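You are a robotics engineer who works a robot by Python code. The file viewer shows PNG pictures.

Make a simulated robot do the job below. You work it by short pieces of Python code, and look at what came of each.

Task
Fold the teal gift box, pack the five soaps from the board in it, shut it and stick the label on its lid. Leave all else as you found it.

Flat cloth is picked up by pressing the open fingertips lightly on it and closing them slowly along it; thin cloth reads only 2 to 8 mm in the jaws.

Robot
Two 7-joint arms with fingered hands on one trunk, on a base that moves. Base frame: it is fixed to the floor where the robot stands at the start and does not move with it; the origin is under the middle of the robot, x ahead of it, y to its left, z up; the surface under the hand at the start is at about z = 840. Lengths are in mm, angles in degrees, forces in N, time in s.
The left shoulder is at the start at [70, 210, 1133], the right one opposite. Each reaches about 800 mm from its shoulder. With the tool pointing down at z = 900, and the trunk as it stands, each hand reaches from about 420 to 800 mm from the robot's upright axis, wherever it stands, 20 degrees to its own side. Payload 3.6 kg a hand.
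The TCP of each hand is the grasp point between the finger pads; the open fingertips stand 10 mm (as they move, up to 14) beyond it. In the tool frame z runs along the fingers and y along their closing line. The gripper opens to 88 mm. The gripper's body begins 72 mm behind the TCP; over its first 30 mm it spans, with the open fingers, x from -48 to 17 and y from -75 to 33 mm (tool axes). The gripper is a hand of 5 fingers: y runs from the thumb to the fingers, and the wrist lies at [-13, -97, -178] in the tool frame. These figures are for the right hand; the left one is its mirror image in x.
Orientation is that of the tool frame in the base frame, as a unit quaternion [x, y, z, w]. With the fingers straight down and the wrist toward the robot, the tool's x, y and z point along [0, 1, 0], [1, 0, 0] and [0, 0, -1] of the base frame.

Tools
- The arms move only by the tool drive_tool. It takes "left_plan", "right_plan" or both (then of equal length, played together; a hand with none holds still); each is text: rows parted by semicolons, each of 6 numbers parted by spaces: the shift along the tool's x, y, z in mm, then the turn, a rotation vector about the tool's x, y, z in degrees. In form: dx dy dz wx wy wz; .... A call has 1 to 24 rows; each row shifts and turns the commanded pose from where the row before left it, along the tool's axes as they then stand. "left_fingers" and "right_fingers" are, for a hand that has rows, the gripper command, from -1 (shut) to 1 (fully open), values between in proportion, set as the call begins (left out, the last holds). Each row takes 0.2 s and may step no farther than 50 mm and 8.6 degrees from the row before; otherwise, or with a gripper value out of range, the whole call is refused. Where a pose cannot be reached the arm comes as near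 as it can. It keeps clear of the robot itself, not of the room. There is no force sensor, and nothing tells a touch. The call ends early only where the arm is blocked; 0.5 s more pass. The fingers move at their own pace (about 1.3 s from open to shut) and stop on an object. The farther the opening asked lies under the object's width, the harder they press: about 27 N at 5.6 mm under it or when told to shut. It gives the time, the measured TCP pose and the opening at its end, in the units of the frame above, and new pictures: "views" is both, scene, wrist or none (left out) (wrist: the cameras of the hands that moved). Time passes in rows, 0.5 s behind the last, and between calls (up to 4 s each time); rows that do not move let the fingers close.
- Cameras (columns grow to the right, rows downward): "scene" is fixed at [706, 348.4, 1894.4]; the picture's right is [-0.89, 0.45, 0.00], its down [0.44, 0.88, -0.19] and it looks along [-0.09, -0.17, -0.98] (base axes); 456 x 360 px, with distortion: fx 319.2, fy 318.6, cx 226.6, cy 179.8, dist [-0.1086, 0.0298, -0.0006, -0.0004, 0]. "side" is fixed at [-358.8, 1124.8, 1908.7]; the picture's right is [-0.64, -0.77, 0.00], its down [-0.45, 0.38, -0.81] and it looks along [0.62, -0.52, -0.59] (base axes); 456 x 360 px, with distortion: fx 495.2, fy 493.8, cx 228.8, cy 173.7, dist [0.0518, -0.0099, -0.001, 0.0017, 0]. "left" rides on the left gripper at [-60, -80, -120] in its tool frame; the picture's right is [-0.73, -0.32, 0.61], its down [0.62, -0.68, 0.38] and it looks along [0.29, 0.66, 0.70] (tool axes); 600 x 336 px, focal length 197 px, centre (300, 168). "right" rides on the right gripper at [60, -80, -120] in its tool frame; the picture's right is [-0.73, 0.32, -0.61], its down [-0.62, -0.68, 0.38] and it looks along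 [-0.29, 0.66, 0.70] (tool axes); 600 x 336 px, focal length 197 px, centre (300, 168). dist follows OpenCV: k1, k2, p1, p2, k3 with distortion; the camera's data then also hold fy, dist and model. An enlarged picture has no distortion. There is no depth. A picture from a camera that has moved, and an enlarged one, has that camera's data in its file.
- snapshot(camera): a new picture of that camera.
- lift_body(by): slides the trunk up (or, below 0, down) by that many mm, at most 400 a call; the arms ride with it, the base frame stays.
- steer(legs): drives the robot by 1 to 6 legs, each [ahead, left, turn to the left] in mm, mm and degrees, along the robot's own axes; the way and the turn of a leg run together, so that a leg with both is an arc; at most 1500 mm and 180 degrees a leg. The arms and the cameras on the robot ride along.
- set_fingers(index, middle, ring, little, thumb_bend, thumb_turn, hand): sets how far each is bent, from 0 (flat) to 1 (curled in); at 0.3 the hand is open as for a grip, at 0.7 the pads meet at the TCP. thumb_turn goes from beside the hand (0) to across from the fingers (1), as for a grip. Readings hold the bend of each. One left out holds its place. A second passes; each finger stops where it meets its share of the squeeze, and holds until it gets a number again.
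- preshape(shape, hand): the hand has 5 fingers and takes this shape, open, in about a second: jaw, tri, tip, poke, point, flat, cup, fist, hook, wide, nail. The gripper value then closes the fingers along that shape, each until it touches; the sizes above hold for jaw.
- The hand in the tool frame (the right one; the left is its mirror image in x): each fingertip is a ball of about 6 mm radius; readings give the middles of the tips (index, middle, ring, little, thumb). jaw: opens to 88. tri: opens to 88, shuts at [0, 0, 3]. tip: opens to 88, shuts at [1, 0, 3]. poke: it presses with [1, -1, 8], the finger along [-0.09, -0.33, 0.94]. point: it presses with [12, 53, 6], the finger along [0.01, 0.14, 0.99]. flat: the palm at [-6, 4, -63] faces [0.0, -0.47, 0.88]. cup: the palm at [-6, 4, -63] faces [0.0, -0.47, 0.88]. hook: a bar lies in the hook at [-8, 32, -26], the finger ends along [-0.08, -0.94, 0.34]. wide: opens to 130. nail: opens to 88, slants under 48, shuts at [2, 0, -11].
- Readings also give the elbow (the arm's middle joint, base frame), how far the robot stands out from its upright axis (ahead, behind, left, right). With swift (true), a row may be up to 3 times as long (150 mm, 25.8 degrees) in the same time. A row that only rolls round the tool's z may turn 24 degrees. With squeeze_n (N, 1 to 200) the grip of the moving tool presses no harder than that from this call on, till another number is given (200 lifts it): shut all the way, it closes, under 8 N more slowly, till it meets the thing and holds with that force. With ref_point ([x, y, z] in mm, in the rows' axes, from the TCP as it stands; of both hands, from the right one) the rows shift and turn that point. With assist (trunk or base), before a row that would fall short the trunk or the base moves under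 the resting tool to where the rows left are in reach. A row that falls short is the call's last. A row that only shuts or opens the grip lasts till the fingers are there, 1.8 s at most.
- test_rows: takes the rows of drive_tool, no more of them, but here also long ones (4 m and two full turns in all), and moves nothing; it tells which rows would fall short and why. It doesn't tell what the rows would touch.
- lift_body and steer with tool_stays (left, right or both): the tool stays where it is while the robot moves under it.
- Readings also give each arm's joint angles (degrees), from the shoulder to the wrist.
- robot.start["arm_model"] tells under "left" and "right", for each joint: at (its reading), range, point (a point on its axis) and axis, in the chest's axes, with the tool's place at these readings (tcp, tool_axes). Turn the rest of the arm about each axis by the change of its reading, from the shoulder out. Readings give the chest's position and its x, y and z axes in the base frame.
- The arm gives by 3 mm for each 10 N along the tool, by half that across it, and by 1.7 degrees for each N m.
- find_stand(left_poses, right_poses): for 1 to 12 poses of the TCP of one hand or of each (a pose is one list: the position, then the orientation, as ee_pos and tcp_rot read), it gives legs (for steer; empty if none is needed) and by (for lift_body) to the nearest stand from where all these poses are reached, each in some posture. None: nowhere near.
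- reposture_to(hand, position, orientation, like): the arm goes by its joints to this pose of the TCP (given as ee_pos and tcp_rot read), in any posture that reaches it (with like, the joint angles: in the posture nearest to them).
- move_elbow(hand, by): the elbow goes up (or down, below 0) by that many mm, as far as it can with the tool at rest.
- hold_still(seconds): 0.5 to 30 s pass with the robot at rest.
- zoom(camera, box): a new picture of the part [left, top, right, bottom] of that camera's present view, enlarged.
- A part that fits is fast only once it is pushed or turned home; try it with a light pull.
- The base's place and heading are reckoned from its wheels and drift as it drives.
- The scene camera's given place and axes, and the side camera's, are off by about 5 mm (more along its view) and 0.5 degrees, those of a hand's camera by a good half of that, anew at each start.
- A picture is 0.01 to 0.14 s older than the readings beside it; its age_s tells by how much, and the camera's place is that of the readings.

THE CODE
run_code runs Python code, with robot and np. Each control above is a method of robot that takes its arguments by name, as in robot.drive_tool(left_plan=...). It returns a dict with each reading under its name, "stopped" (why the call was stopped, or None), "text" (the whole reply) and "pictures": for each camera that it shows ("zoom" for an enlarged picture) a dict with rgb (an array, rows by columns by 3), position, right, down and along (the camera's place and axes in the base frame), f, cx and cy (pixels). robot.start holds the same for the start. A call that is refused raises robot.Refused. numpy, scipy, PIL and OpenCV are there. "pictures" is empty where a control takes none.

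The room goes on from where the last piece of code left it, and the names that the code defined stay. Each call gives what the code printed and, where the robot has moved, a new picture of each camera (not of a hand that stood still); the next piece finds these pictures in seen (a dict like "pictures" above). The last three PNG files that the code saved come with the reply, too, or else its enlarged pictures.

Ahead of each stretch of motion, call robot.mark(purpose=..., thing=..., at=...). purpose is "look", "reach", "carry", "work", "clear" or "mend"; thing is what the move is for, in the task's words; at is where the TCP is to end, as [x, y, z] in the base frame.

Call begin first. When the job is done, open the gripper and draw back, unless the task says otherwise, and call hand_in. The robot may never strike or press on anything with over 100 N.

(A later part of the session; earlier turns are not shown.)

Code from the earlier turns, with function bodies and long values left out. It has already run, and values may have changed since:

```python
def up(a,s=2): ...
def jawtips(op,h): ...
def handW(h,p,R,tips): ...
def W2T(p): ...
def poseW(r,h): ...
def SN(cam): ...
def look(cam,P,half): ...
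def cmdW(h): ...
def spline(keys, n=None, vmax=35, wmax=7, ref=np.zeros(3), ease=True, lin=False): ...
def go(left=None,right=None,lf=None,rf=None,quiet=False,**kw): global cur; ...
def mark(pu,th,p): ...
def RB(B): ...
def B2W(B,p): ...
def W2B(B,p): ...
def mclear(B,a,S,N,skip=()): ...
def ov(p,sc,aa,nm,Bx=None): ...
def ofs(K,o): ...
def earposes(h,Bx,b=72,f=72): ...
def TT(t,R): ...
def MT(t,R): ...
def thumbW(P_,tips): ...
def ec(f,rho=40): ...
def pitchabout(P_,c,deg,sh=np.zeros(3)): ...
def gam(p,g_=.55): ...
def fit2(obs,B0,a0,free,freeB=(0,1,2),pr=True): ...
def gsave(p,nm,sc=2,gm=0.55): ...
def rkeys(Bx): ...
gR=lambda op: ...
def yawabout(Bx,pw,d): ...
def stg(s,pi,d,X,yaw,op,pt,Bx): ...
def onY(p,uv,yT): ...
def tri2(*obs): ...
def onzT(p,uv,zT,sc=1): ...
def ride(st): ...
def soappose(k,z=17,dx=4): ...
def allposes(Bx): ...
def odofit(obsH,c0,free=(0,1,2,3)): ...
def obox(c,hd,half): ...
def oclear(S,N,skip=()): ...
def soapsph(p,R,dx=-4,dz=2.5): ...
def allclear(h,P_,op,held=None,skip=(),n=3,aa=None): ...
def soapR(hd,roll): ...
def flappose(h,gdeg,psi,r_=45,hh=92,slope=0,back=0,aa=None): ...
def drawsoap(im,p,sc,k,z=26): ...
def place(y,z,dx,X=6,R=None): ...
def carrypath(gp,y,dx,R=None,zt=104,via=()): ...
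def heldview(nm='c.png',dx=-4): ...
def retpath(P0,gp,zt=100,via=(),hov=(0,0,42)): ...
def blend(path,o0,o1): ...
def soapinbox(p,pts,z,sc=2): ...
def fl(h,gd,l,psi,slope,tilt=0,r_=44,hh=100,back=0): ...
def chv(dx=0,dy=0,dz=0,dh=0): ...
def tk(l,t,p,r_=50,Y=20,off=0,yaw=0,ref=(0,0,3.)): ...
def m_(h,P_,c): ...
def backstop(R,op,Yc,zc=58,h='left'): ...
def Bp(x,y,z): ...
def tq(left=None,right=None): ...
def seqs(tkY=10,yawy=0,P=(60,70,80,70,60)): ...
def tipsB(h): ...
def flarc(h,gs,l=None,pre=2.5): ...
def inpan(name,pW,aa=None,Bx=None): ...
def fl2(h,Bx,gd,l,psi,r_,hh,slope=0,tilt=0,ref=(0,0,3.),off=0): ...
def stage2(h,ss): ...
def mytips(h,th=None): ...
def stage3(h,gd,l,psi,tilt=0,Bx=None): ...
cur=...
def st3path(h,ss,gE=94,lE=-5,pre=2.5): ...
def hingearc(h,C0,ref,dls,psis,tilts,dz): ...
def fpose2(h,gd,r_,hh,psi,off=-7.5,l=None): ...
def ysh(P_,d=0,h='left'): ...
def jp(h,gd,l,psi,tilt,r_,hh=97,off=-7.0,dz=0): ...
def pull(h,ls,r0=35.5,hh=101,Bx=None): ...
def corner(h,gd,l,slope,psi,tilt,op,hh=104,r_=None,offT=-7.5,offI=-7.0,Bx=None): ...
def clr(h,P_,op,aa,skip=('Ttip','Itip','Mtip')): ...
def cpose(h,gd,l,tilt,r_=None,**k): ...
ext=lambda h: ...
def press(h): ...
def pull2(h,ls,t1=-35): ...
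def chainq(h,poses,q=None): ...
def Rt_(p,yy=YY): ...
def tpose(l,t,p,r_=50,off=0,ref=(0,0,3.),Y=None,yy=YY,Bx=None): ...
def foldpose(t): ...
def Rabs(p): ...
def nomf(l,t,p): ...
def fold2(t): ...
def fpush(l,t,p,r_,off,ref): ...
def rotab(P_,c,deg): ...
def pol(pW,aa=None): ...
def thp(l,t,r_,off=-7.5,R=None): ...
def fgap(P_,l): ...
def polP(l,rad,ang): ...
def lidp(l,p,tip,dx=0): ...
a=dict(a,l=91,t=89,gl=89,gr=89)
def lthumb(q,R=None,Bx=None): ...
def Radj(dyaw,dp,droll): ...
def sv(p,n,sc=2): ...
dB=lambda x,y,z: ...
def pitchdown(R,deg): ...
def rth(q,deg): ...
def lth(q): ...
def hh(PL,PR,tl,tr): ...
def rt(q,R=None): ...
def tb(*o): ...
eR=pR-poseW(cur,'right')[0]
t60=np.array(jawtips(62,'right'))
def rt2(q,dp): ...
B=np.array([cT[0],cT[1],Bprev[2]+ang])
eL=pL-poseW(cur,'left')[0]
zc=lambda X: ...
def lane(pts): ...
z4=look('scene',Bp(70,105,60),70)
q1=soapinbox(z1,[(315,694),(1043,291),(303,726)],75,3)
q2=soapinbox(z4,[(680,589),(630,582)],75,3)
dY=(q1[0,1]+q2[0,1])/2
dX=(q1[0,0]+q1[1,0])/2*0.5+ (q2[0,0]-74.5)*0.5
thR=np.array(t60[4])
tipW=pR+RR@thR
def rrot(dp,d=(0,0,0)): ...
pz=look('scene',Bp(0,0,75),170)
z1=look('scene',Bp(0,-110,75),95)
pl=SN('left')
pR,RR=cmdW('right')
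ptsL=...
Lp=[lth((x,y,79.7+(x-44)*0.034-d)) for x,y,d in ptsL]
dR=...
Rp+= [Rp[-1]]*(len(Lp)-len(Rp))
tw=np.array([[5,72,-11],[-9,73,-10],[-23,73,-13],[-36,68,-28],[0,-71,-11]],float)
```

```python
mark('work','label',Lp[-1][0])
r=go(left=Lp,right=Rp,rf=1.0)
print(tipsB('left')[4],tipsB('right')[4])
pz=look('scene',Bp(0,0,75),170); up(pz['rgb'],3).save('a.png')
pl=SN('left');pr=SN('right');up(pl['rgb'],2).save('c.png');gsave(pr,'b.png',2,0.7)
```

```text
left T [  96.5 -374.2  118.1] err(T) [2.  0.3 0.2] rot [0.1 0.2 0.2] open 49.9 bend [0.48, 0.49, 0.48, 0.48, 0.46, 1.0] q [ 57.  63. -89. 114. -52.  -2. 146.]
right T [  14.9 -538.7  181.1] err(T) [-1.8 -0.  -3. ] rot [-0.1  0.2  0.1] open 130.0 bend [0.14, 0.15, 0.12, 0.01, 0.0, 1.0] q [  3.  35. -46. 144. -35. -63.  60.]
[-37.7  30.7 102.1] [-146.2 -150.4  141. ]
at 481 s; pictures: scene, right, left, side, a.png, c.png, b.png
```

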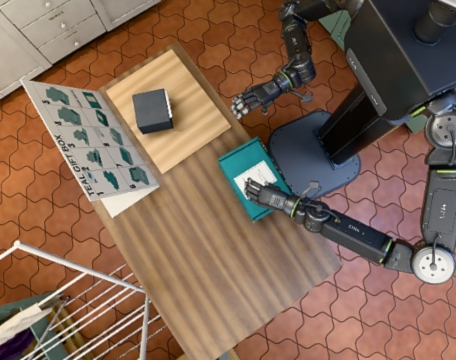

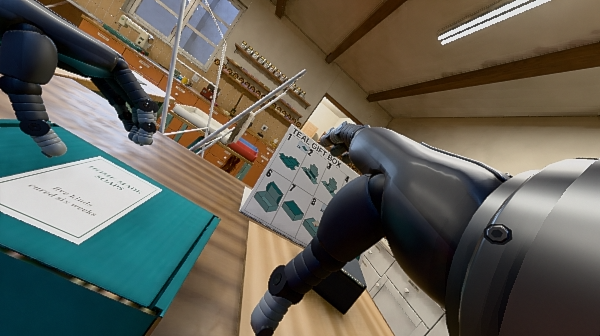

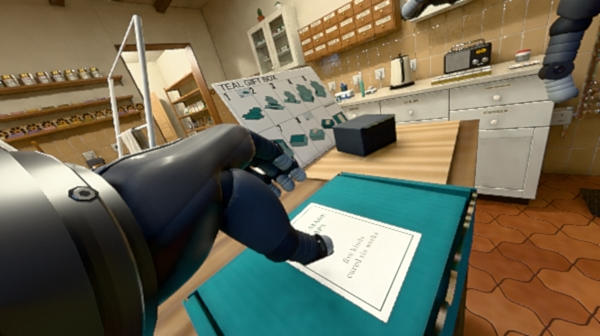

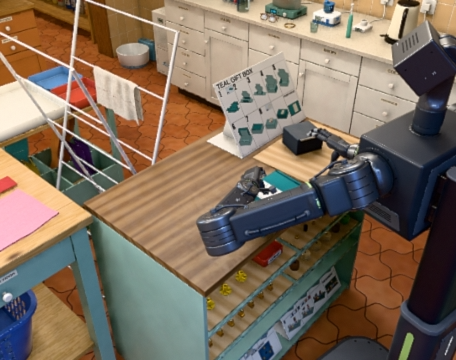

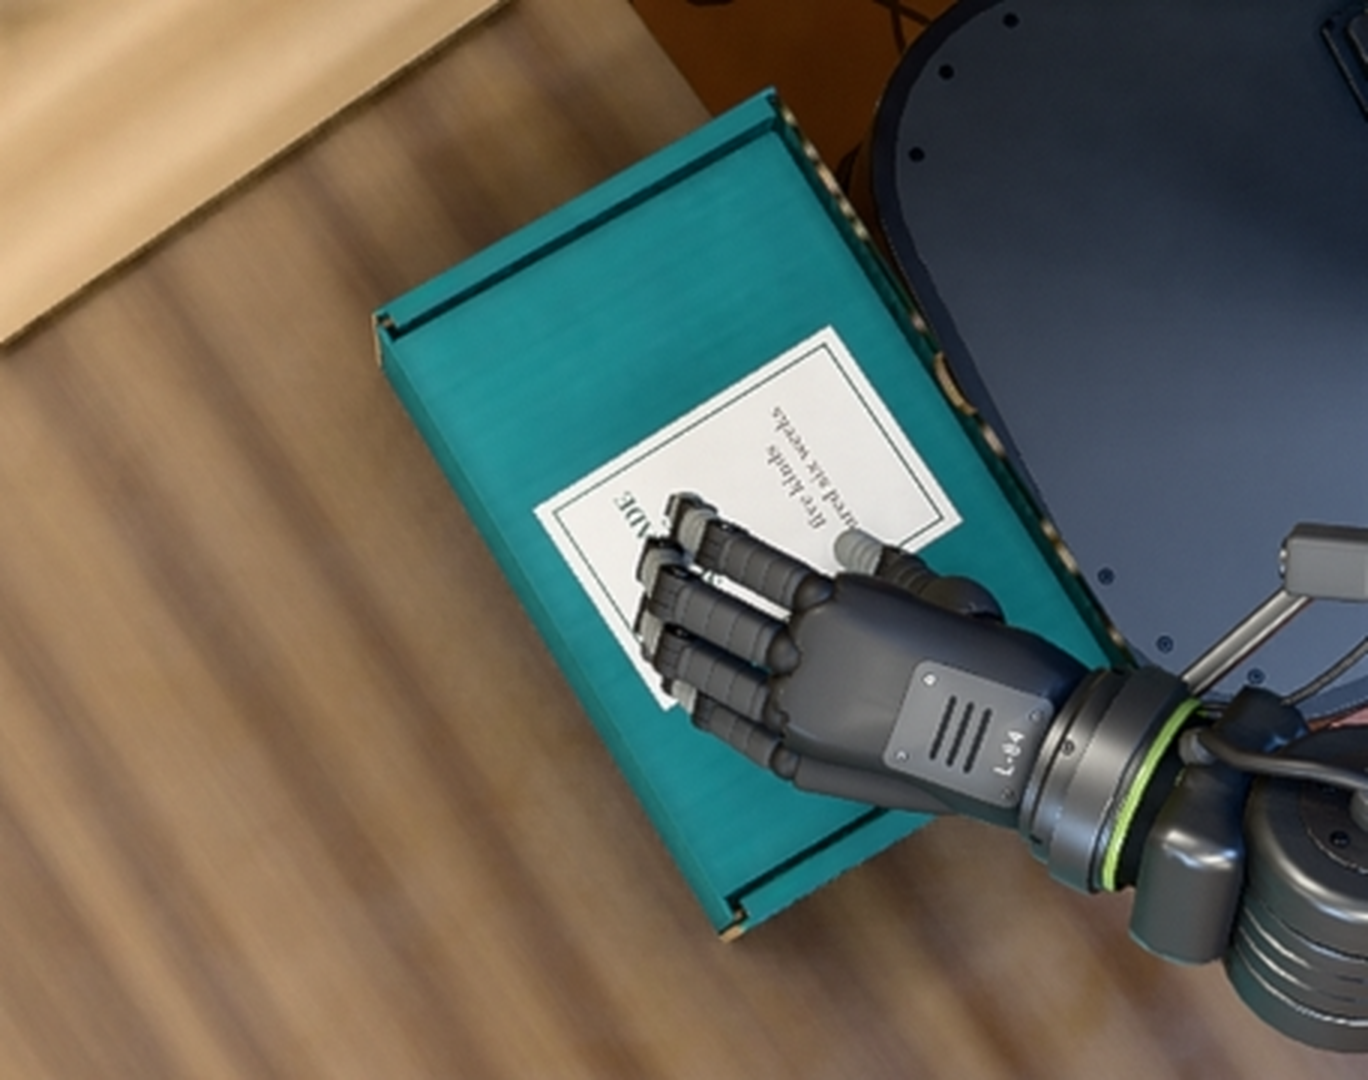

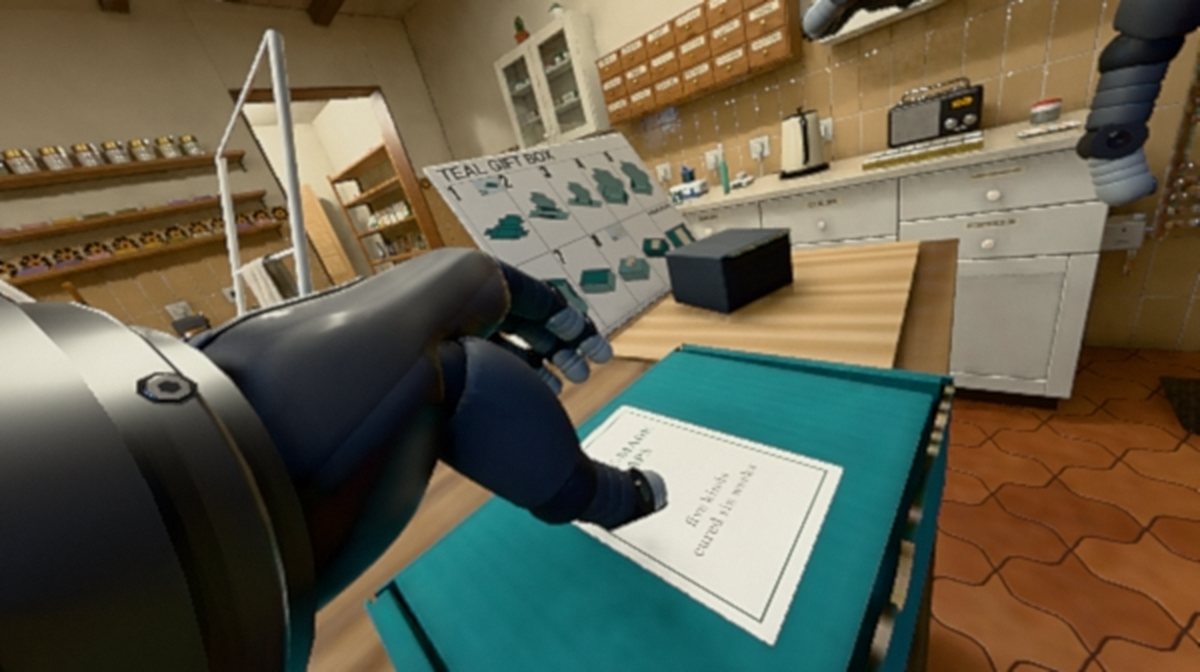

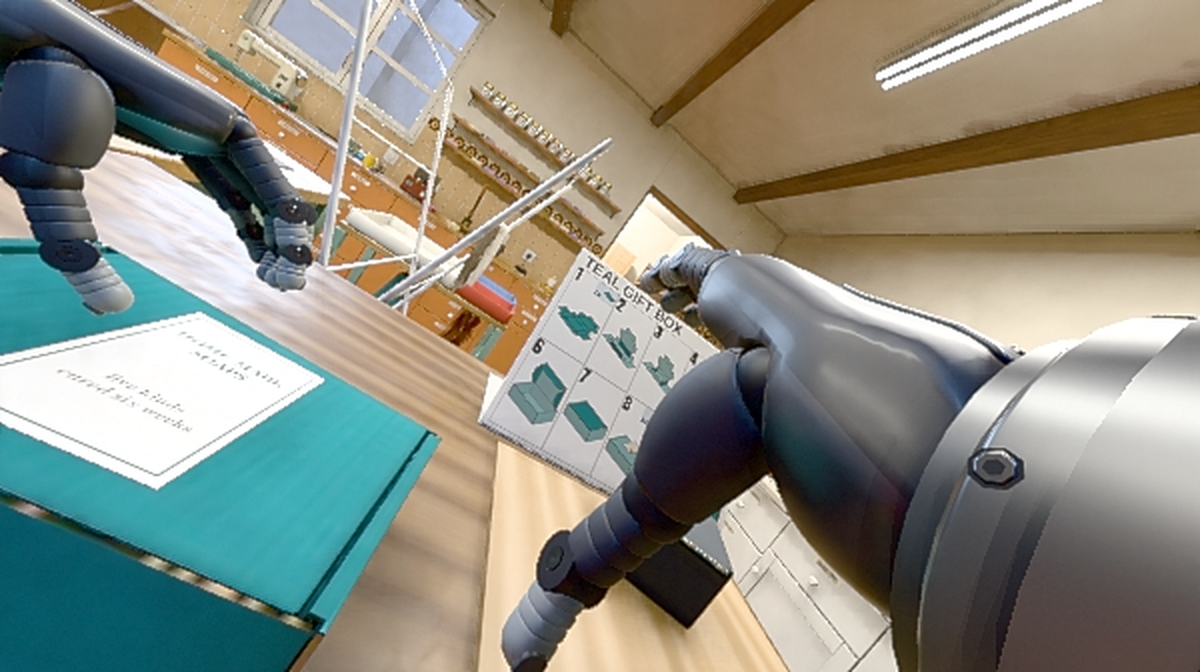

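```python
cs=soapinbox(pz,[(375,316),(773,87),(748,927)],75,3);print(cs.round(1))
c=(cs[1]+cs[2])/2; v=cs[2]-cs[0]; ang=np.degrees(np.arctan2(-v[0],v[1])); v2=cs[0]-cs[1]; ang2=np.degrees(np.arctan2(v2[1],v2[0]));print(c,ang,ang2)
Bprev=B.copy()
cT=W2T(B2W(Bprev,(c[0],c[1],0)));B=np.array([cT[0],cT[1],Bprev[2]+(ang+ang2)/2]);RBm=RB(B);print(B)
print('label',soapinbox(pz,[(534,509),(663,711)],74.5,3).round(1),soapinbox(pz,[(829,325),(963,520)],71.5,3).round(1))
print('label left cam',soapinbox(pl,[(622,405)],74.5,2).round(1),soapinbox(pl,[(844,467),(773,645)],71.5,2).round(1))
pL,RL_=cmdW('left');eL=pL-poseW(cur,'left')[0];print(eL,tipsB('left')[4])
thl=np.array([0.5,-31.0,3.3])
pts=[(-19,31,95),(-29,28,86),(-35,27,78),(-36,27,71.8),(-36,27,71.8),(-37,24,81),(-40,13,84),(-42,4,80),(-42,3,71.3),(-42,3,71.3),(-43,1,80.5),(-45,-10,84),(-46,-20,80),(-46,-21,71.2),(-46,-21,71.2),(-47,-20,82),(-52,-17,93),(-60,-13,100)]
Lp=[lth(q) for q in pts]
print(tq(left=Lp))
t88=np.array(jawtips(88,'left'));print(t88.round(1))
def l88(q): return (Bp(*q)-RL_@t88[4]+eL,RL_)
print('open thumb at end of pats',W2B(B,Lp[-1][0]-eL+RL_@t88[4]).round(1))
KP=[(-82,-3,90),(-88,-1,86),(-93,0,77),(-94,0,65),(-90,0,55),(-83,0,52),(-75,0,52),(-67,0,52),(-59,0,52),(-52,0,52),(-48,0,52)]
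print(tq(left=Lp[-1:]and spline([(pL,RL_),Lp[-1]],vmax=40,lin=True,ease=False)+[l88(q) for q in KP]))
for q in KP[:6]:
    P_=l88(q);S,N=handW('left',P_[0]-eL,P_[1],t88)
    print(q,[(round(c[0],1),c[1]) for c in sorted(mclear(B,a,S,list(N))+oclear(S,list(N),()))[:4]])
```

```text
[[  47.2 -113.6   75. ]
 [-104.2 -114.2   75. ]
 [  46.1  114.7   75. ]]
[-29.1   0.2  75. ] 0.2753826061113903 0.2317642523385243
[  80.9 -391.4   -3.7]
label [[ 64.4 -33.6  74.5]
 [ 62.9  42.9  74.5]] [[-49.5 -37.2  71.5]
 [-52.1  39.4  71.5]]
label left cam [[ 67.1 -34.5  74.5]] [[-49.  -38.2  71.5]
 [-51.2  38.7  71.5]]
[-2.  -0.5 -0.2] [ -8.5  30.5 102.1]
['every row is in reach']
[[ -5.  49.   2.]
 [  9.  50.   3.]
 [ 23.  50.   0.]
 [ 36.  48. -16.]
 [ -0. -50.   1.]]
open thumb at end of pats [-74.5  -2.5  93.2]
['every row is in reach']
(-82, -3, 90) [(11.5, 'f:Ttip'), (13.5, 'l:Ttip'), (13.5, 't:Ttip'), (62.2, 'il:ring')]
(-88, -1, 86) [(12.6, 'f:Ttip'), (14.2, 'l:Ttip'), (14.2, 't:Ttip'), (58.3, 'il:ring')]
(-93, 0, 77) [(13.0, 'f:Ttip'), (14.3, 'l:Ttip'), (14.3, 't:Ttip'), (50.2, 'il:ring')]
(-94, 0, 65) [(9.5, 'f:Tmid'), (12.8, 'l:Ttip'), (12.8, 't:Ttip'), (39.2, 'il:ring')]
(-90, 0, 55) [(3.9, 'f:Tmid'), (6.9, 't:Tmid'), (7.0, 'l:Tmid'), (29.1, 'il:ring')]
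(-83, 0, 52) [(-3.1, 'f:Tmid'), (-0.1, 't:Tmid'), (0.4, 'l:Tmid'), (25.3, 'il:ring')]
at 481 s; pictures: scene, side
```

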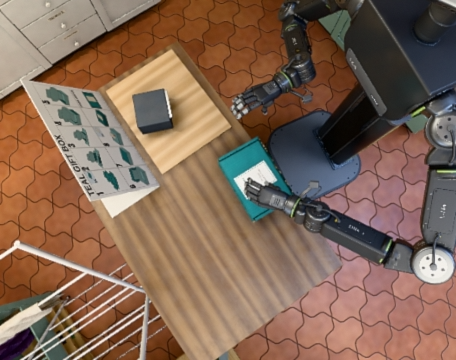

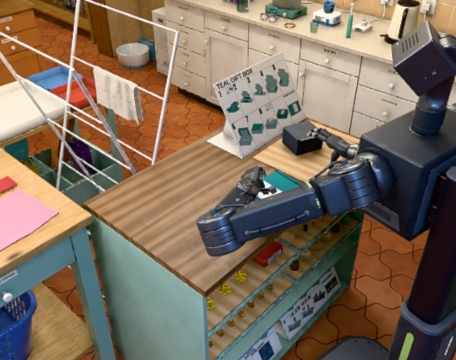

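```python
pts=[(-19,31,95),(-29,28,86),(-35,27,78),(-36,27,71.8),(-36,27,71.8),(-37,24,81),(-38.5,13,84),(-40,4,80),(-40,3,71.3),(-40,3,71.3),(-41,1,80.5),(-42,-10,84),(-43,-20,80),(-43,-21,71.2),(-43,-21,71.2),(-45,-21,82),(-51,-21,93),(-60,-22,100)]
Lp=[lth(q) for q in pts]
print(tq(left=Lp))
mark('work','label',Lp[13][0])
r=go(left=Lp[:15])
print(tipsB('left')[4])
pz=look('scene',Bp(0,0,75),170); up(pz['rgb'],3).save('a.png')
pl=SN('left');pr=SN('right');up(pl['rgb'],2).save('c.png')
z2=robot.zoom(camera='right',box=[0,130,240,310])['pictures']['zoom'];gsave(z2,'b.png',2,0.9)
```

```text
['every row is in reach']
left T [  58.1 -422.5   90.9] err(T) [1.7 2.  2.9] rot [0.4 0.2 0.2] open 46.4 bend [0.48, 0.49, 0.48, 0.48, 0.5, 0.99] q [  62.   55. -103.  116.  -44.  -15.  138.]
[-42.  -21.4  76.9]
at 484 s; pictures: scene, left, side, a.png, c.png, b.png
```

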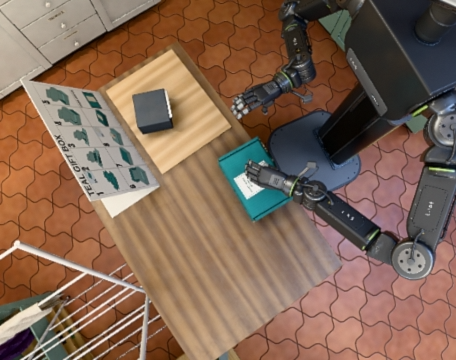

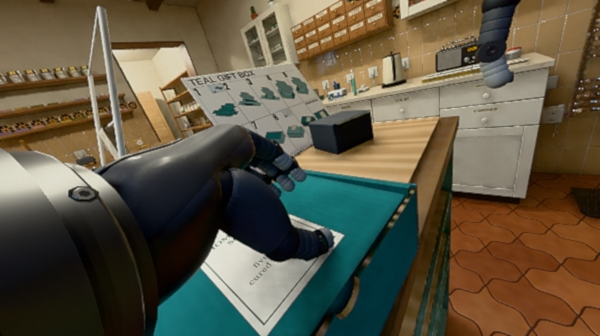

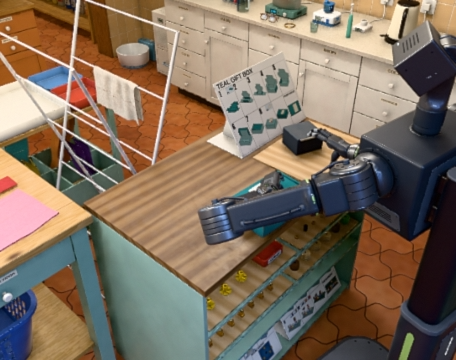

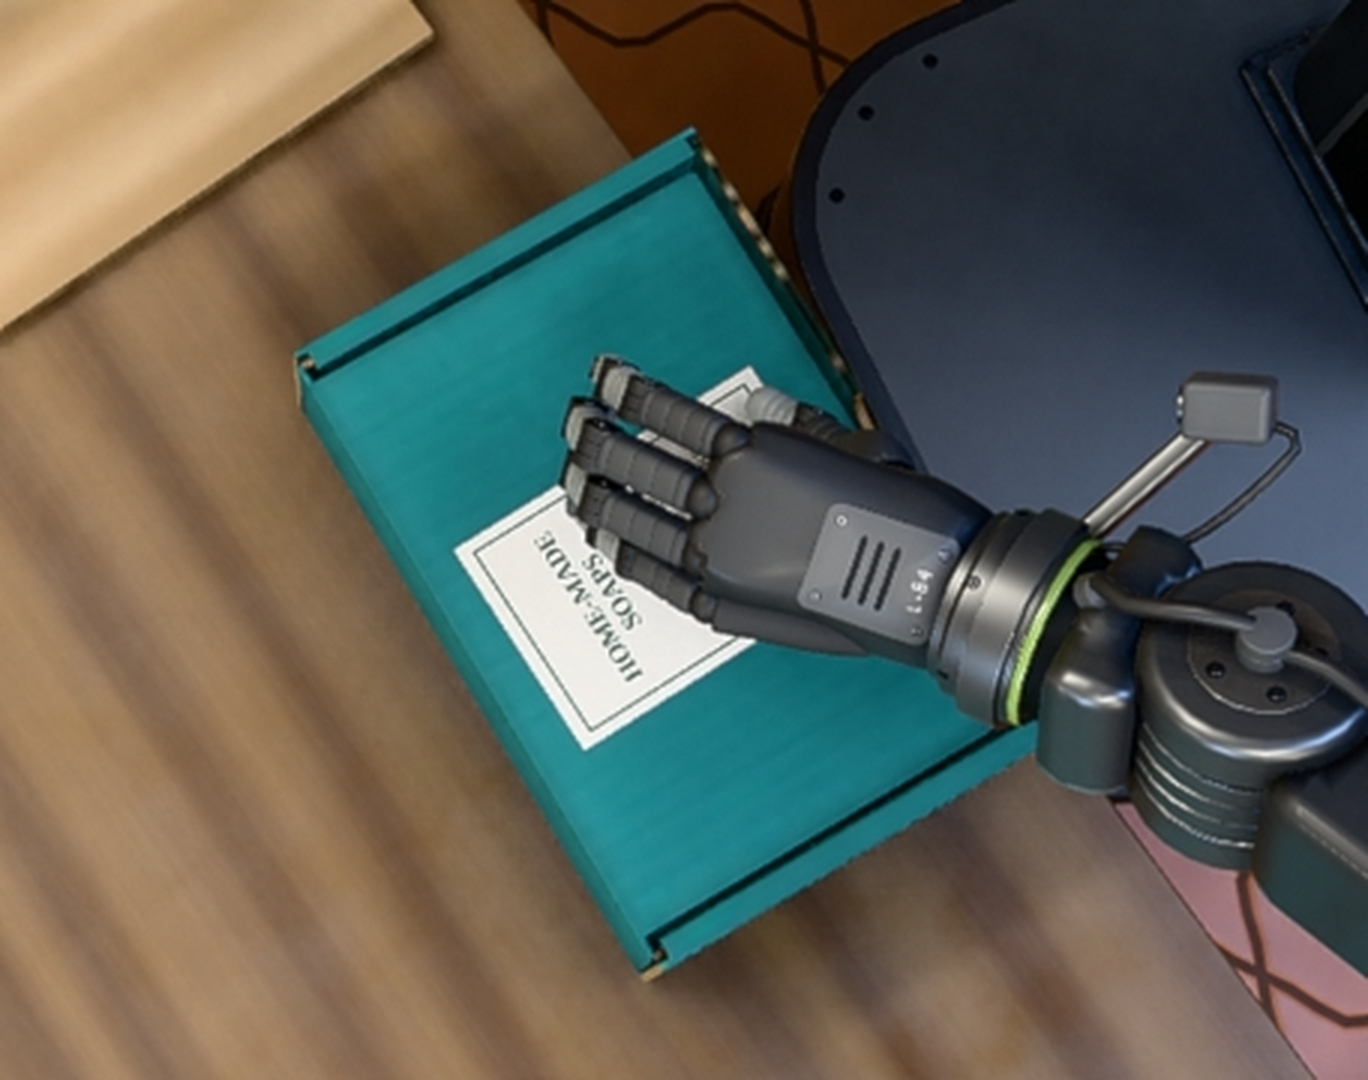

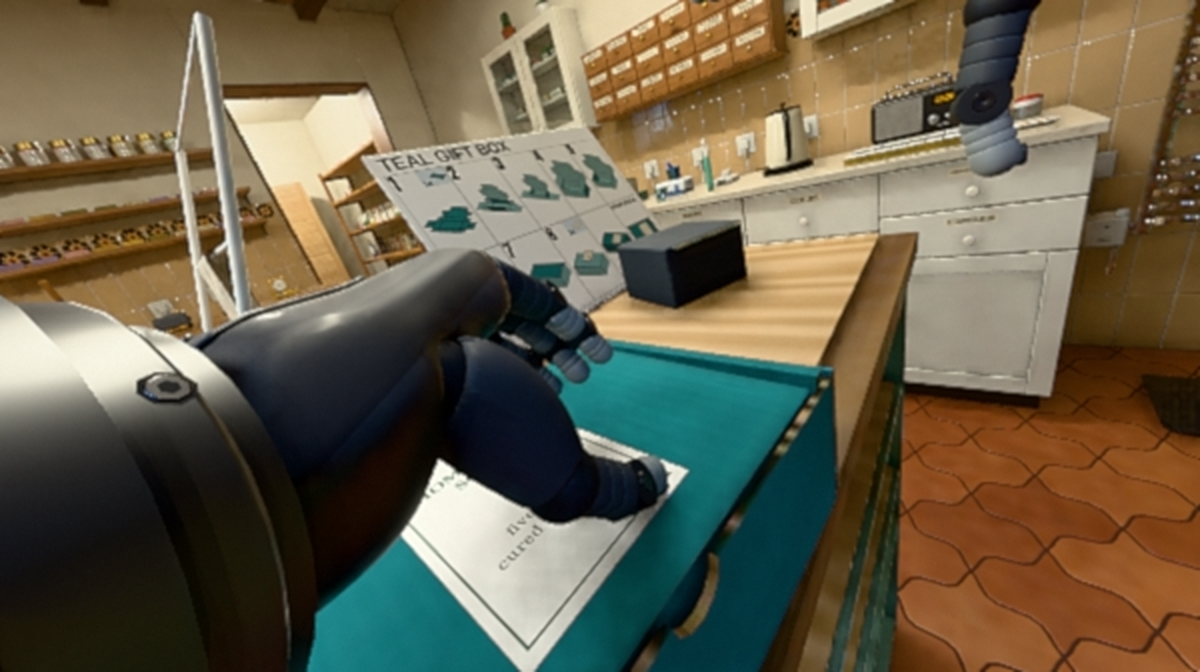

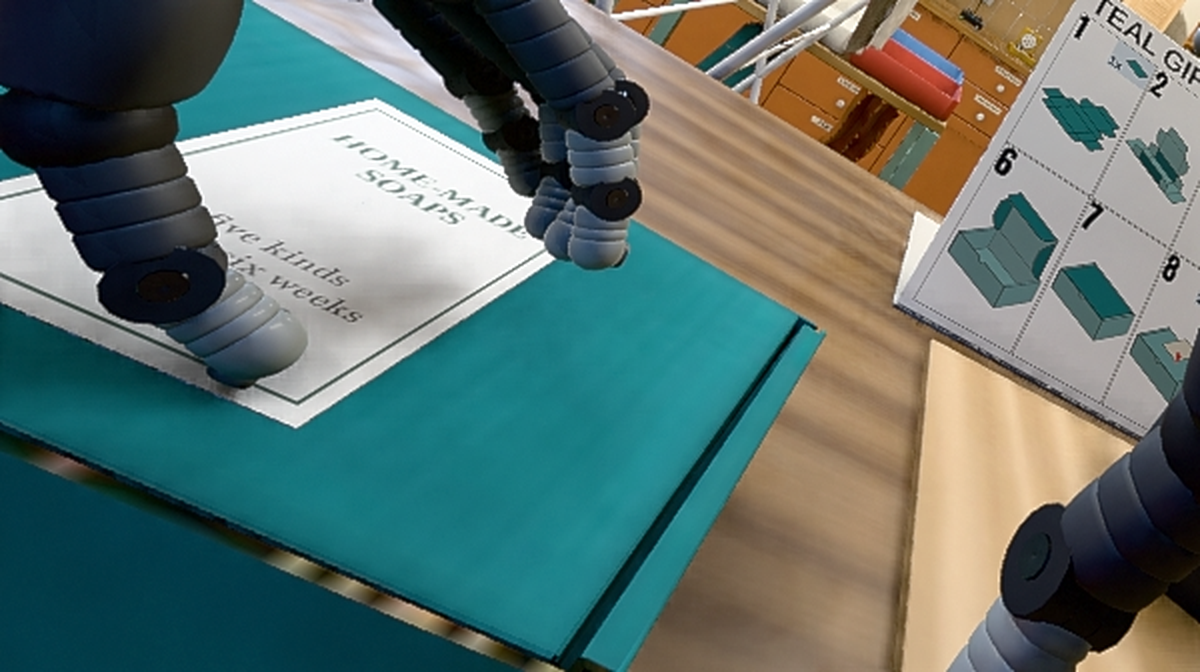

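```python
Lp=[lth(q) for q in [(-44,-21,84),(-50,-22,96)]]+[l88(q) for q in [(-76,-12,93),(-87,-12,87),(-94,-12,76),(-95,-12,62),(-92,-12,52),(-86,-12,49),(-78,-12,49),(-70,-12,49),(-62,-12,49),(-55,-12,49),(-51,-12,49)]]
print(tq(left=Lp))
for P_ in Lp[2:8]:
    S,N=handW('left',P_[0]-eL,P_[1],t88)
    print([(round(c[0],1),c[1]) for c in sorted(mclear(B,a,S,list(N))+oclear(S,list(N),()))[:5]])
S,N=handW('left',Lp[-1][0]-eL,Lp[-1][1],t88);print([(n,W2B(B,s[:3]).round(0).tolist()) for s,n in zip(S,N) if n.endswith('tip') or n=='Tmid'])
```

```text
['every row is in reach']
[(11.6, 'f:Ttip'), (14.1, 'l:Ttip'), (14.1, 't:Ttip'), (67.7, 'il:ring'), (67.7, 'pl:ring')]
[(10.6, 'f:Ttip'), (14.2, 'l:Ttip'), (14.2, 't:Ttip'), (62.4, 'il:ring'), (62.4, 'pl:ring')]
[(11.7, 'f:Ttip'), (15.1, 'l:Ttip'), (15.1, 't:Ttip'), (53.5, 'il:ring'), (53.5, 'pl:ring')]
[(10.1, 'f:Tmid'), (12.8, 'l:Tmid'), (12.8, 't:Tmid'), (41.7, 'il:ring'), (41.7, 'pl:ring')]
[(6.1, 'f:Tmid'), (7.6, 'l:Tmid'), (7.6, 't:Tmid'), (32.9, 'il:ring'), (32.9, 'pl:ring')]
[(-0.1, 'f:Tmid'), (0.9, 'l:Tmid'), (0.9, 't:Tmid'), (29.5, 'il:ring'), (29.5, 'pl:ring')]
[('Itip', [19.0, -60.0, 99.0]), ('Itip', [19.0, -64.0, 96.0]), ('Mtip', [31.0, -54.0, 94.0]), ('Mtip', [30.0, -57.0, 89.0]), ('Rtip', [40.0, -44.0, 89.0]), ('Rtip', [39.0, -47.0, 85.0]), ('Ltip', [45.0, -25.0, 92.0]), ('Ltip', [45.0, -28.0, 89.0]), ('Tmid', [-43.0, 6.0, 88.0]), ('Tmid', [-46.0, 1.0, 76.0]), ('Tmid', [-48.0, -4.0, 64.0]), ('Ttip', [-50.0, -8.0, 57.0]), ('Ttip', [-51.0, -12.0, 49.0])]
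at 484 s; pictures: scene, side
```

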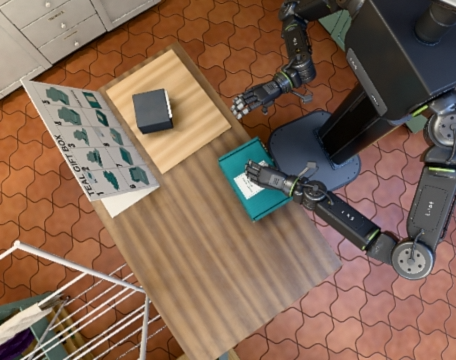

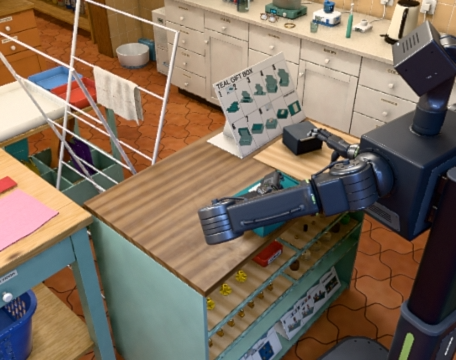

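```python
Lp=[lth(q) for q in [(-44,-22,84),(-50,-27,96)]]+[l88(q) for q in [(-76,-24,93),(-87,-30,87),(-94,-34,76),(-95,-36,64),(-92,-36,55),(-86,-36,52),(-78,-36,52),(-70,-36,52),(-62,-36,52),(-56,-36,52),(-53,-36,52)]]
res=tq(left=Lp);print(res)
for P_ in Lp[2:8]:
    S,N=handW('left',P_[0]-eL,P_[1],t88)
    print([(round(c[0],1),c[1]) for c in sorted(mclear(B,a,S,list(N))+oclear(S,list(N),()))[:4]], hh(P_,poseW(cur,'right'),t88,cur['right_fingertips']))
if res==['every row is in reach']:
    mark('mend','teal gift box',Lp[-1][0])
    r=go(left=Lp,lf=1.0)
    print(tipsB('left'))
    pz=look('scene',Bp(25,0,75),170); up(pz['rgb'],3).save('a.png')
    pl=SN('left');pr=SN('right');up(pl['rgb'],2).save('c.png');gsave(pr,'b.png',2,0.8)
```

```text
['every row is in reach']
[(11.6, 'f:Ttip'), (14.1, 'l:Ttip'), (14.1, 't:Ttip'), (62.3, 'gr:Mtip')] (np.float64(109.3), 'Imid', 'Itip')
[(10.6, 'f:Ttip'), (14.2, 'l:Ttip'), (14.2, 't:Ttip'), (54.3, 'gr:Mtip')] (np.float64(107.7), 'Itip', 'Ttip')
[(11.7, 'f:Ttip'), (15.1, 'l:Ttip'), (15.1, 't:Ttip'), (42.9, 'gr:Mtip')] (np.float64(100.9), 'Itip', 'Ttip')
[(9.9, 'f:Tmid'), (13.4, 'l:Tmid'), (13.4, 't:Tmid'), (31.6, 'gr:Mtip')] (np.float64(101.6), 'Itip', 'Ttip')
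[(5.5, 'f:Tmid'), (8.9, 'l:Tmid'), (8.9, 't:Tmid'), (24.6, 'gr:Mtip')] (np.float64(106.6), 'Itip', 'Ttip')
[(-1.1, 'f:Tmid'), (2.5, 'l:Tmid'), (2.5, 't:Tmid'), (22.4, 'gr:Mtip')] (np.float64(112.2), 'Imid', 'Ttip')
left T [  60.4 -450.4   75.7] err(T) [ 1.1 -0.3  0.2] rot [0.  0.2 0.2] open 84.4 bend [0.31, 0.3, 0.3, 0.31, 0.1, 0.96] q [  62.   49. -104.  112.  -45.  -18.  139.]
[[ 16.8 -88.   98.9]
 [ 26.7 -81.3  91.8]
 [ 35.3 -71.5  87.4]
 [ 41.7 -51.5  91.3]
 [-55.3 -36.4  52. ]]
at 487 s; pictures: scene, left, side, a.png, c.png, b.png
```

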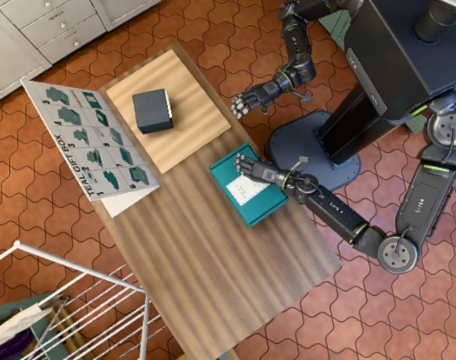

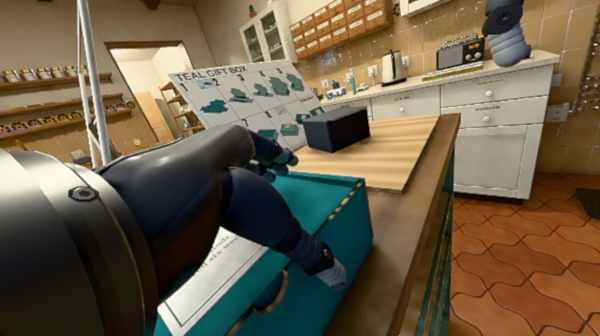

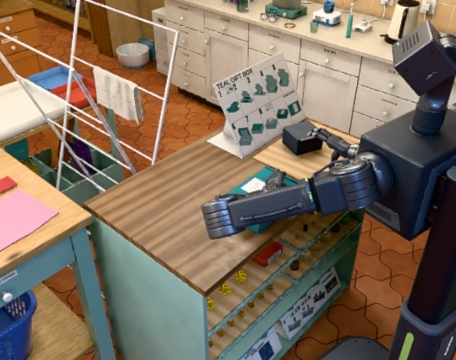

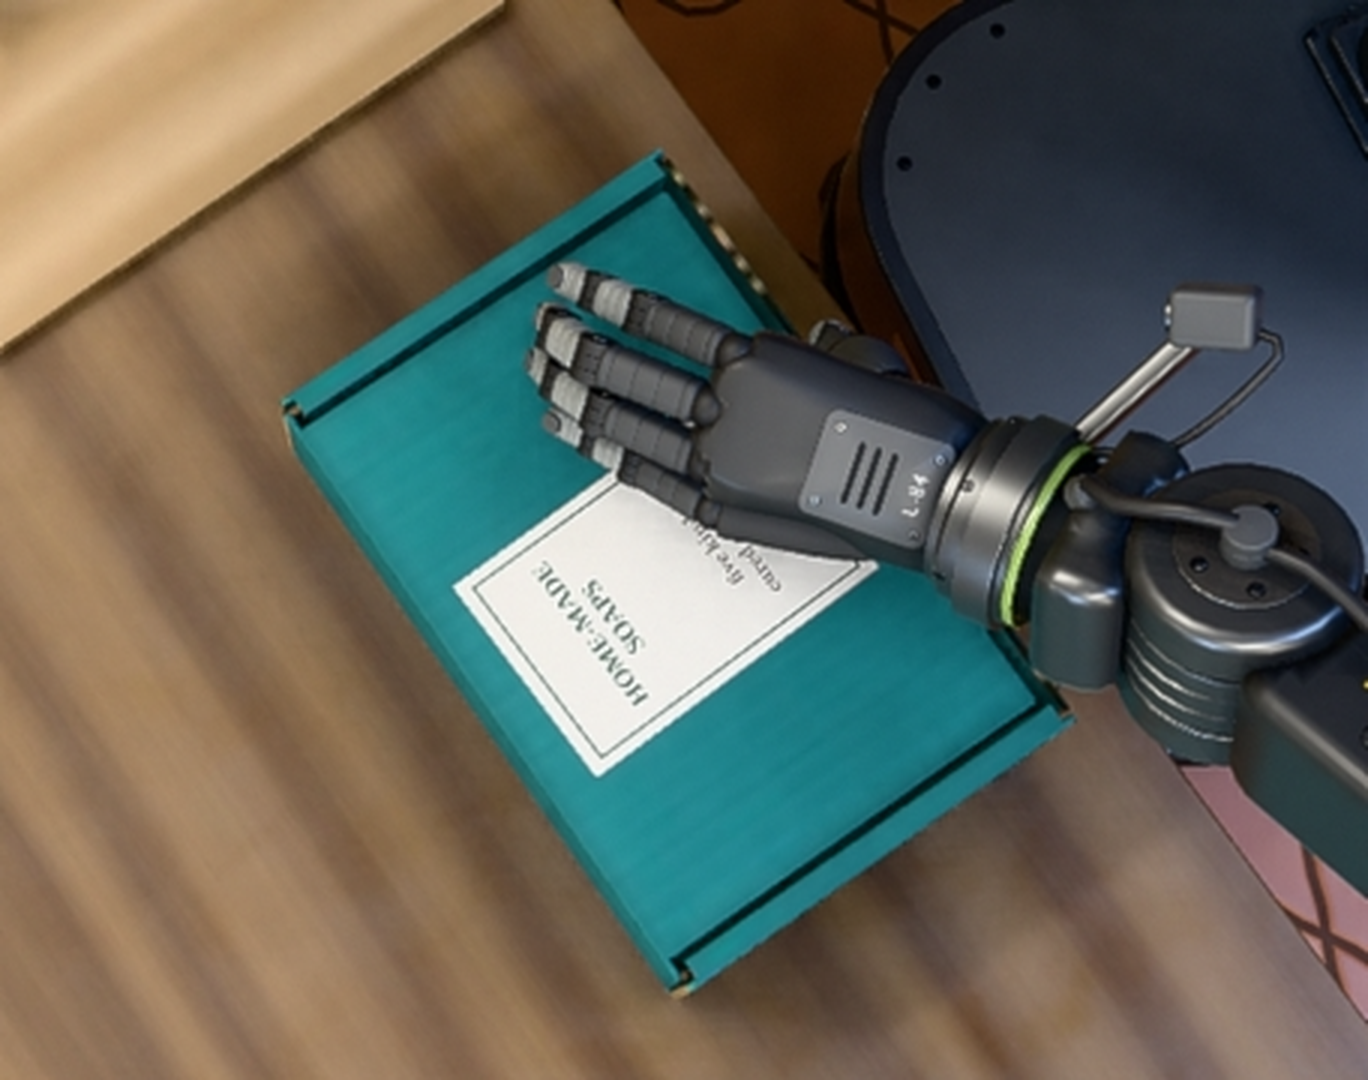

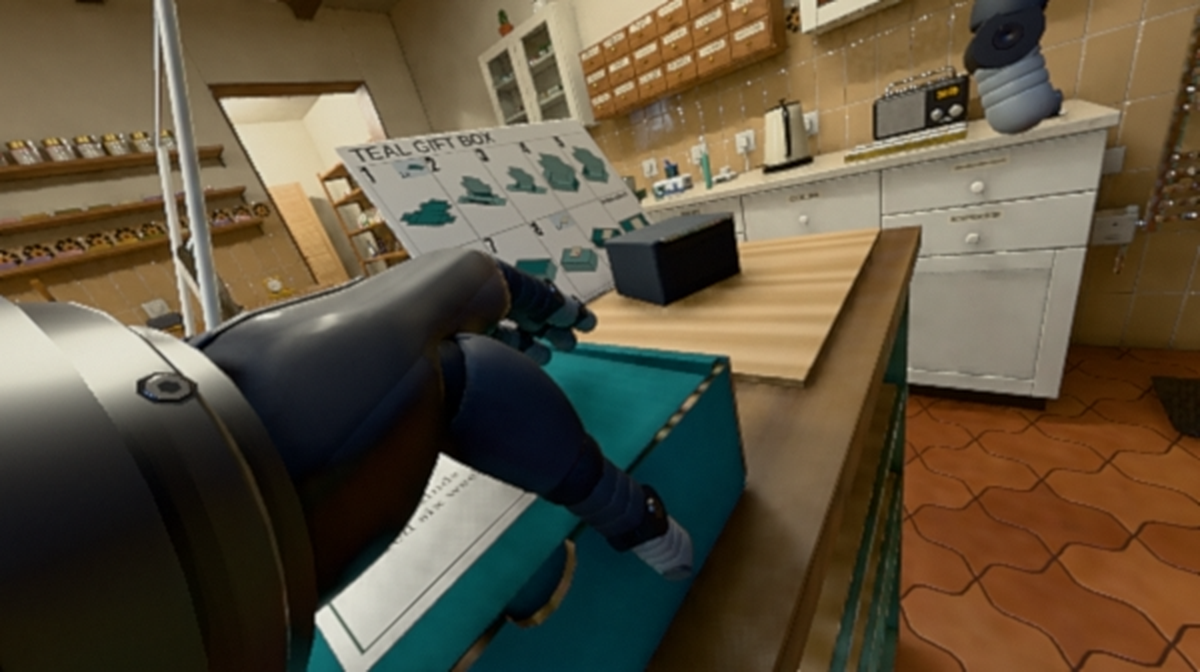

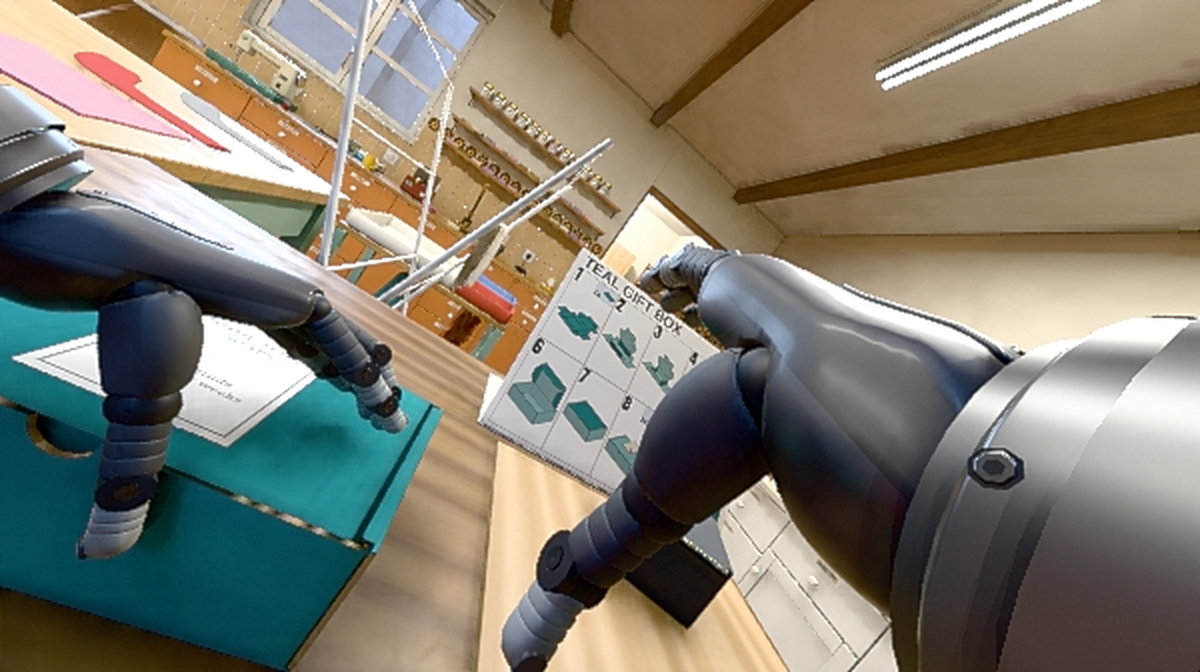

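```python
Lp=[l88(q) for q in [(-61,-36,54),(-68,-34,64),(-72,-26,84),(-73,-8,108),(-72,20,130),(-70,55,146),(-66,92,156),(-62,128,161),(-58,158,163),(-56,178,164),(-55,186,164)]]
res=tq(left=Lp);print(res)
if res==['every row is in reach']:
    mark('clear','teal gift box',Lp[-1][0])
    r=go(left=Lp)
    pz=look('scene',Bp(28,0,75),160); up(pz['rgb'],3).save('a.png')
    ps=look('side',Bp(28,-150,50),330); up(ps['rgb'],3).save('b.png')
    pl=SN('left');up(pl['rgb'],2).save('c.png')
```

```text
['every row is in reach']
left T [  71.5 -227.1  187.6] err(T) [0.  1.4 0.1] rot [0.  0.1 0.1] open 84.4 bend [0.31, 0.3, 0.3, 0.31, 0.11, 0.98] q [ 38.  91. -65. 119.  -6.  21. 105.]
at 490 s; pictures: scene, left, side, a.png, b.png, c.png
```

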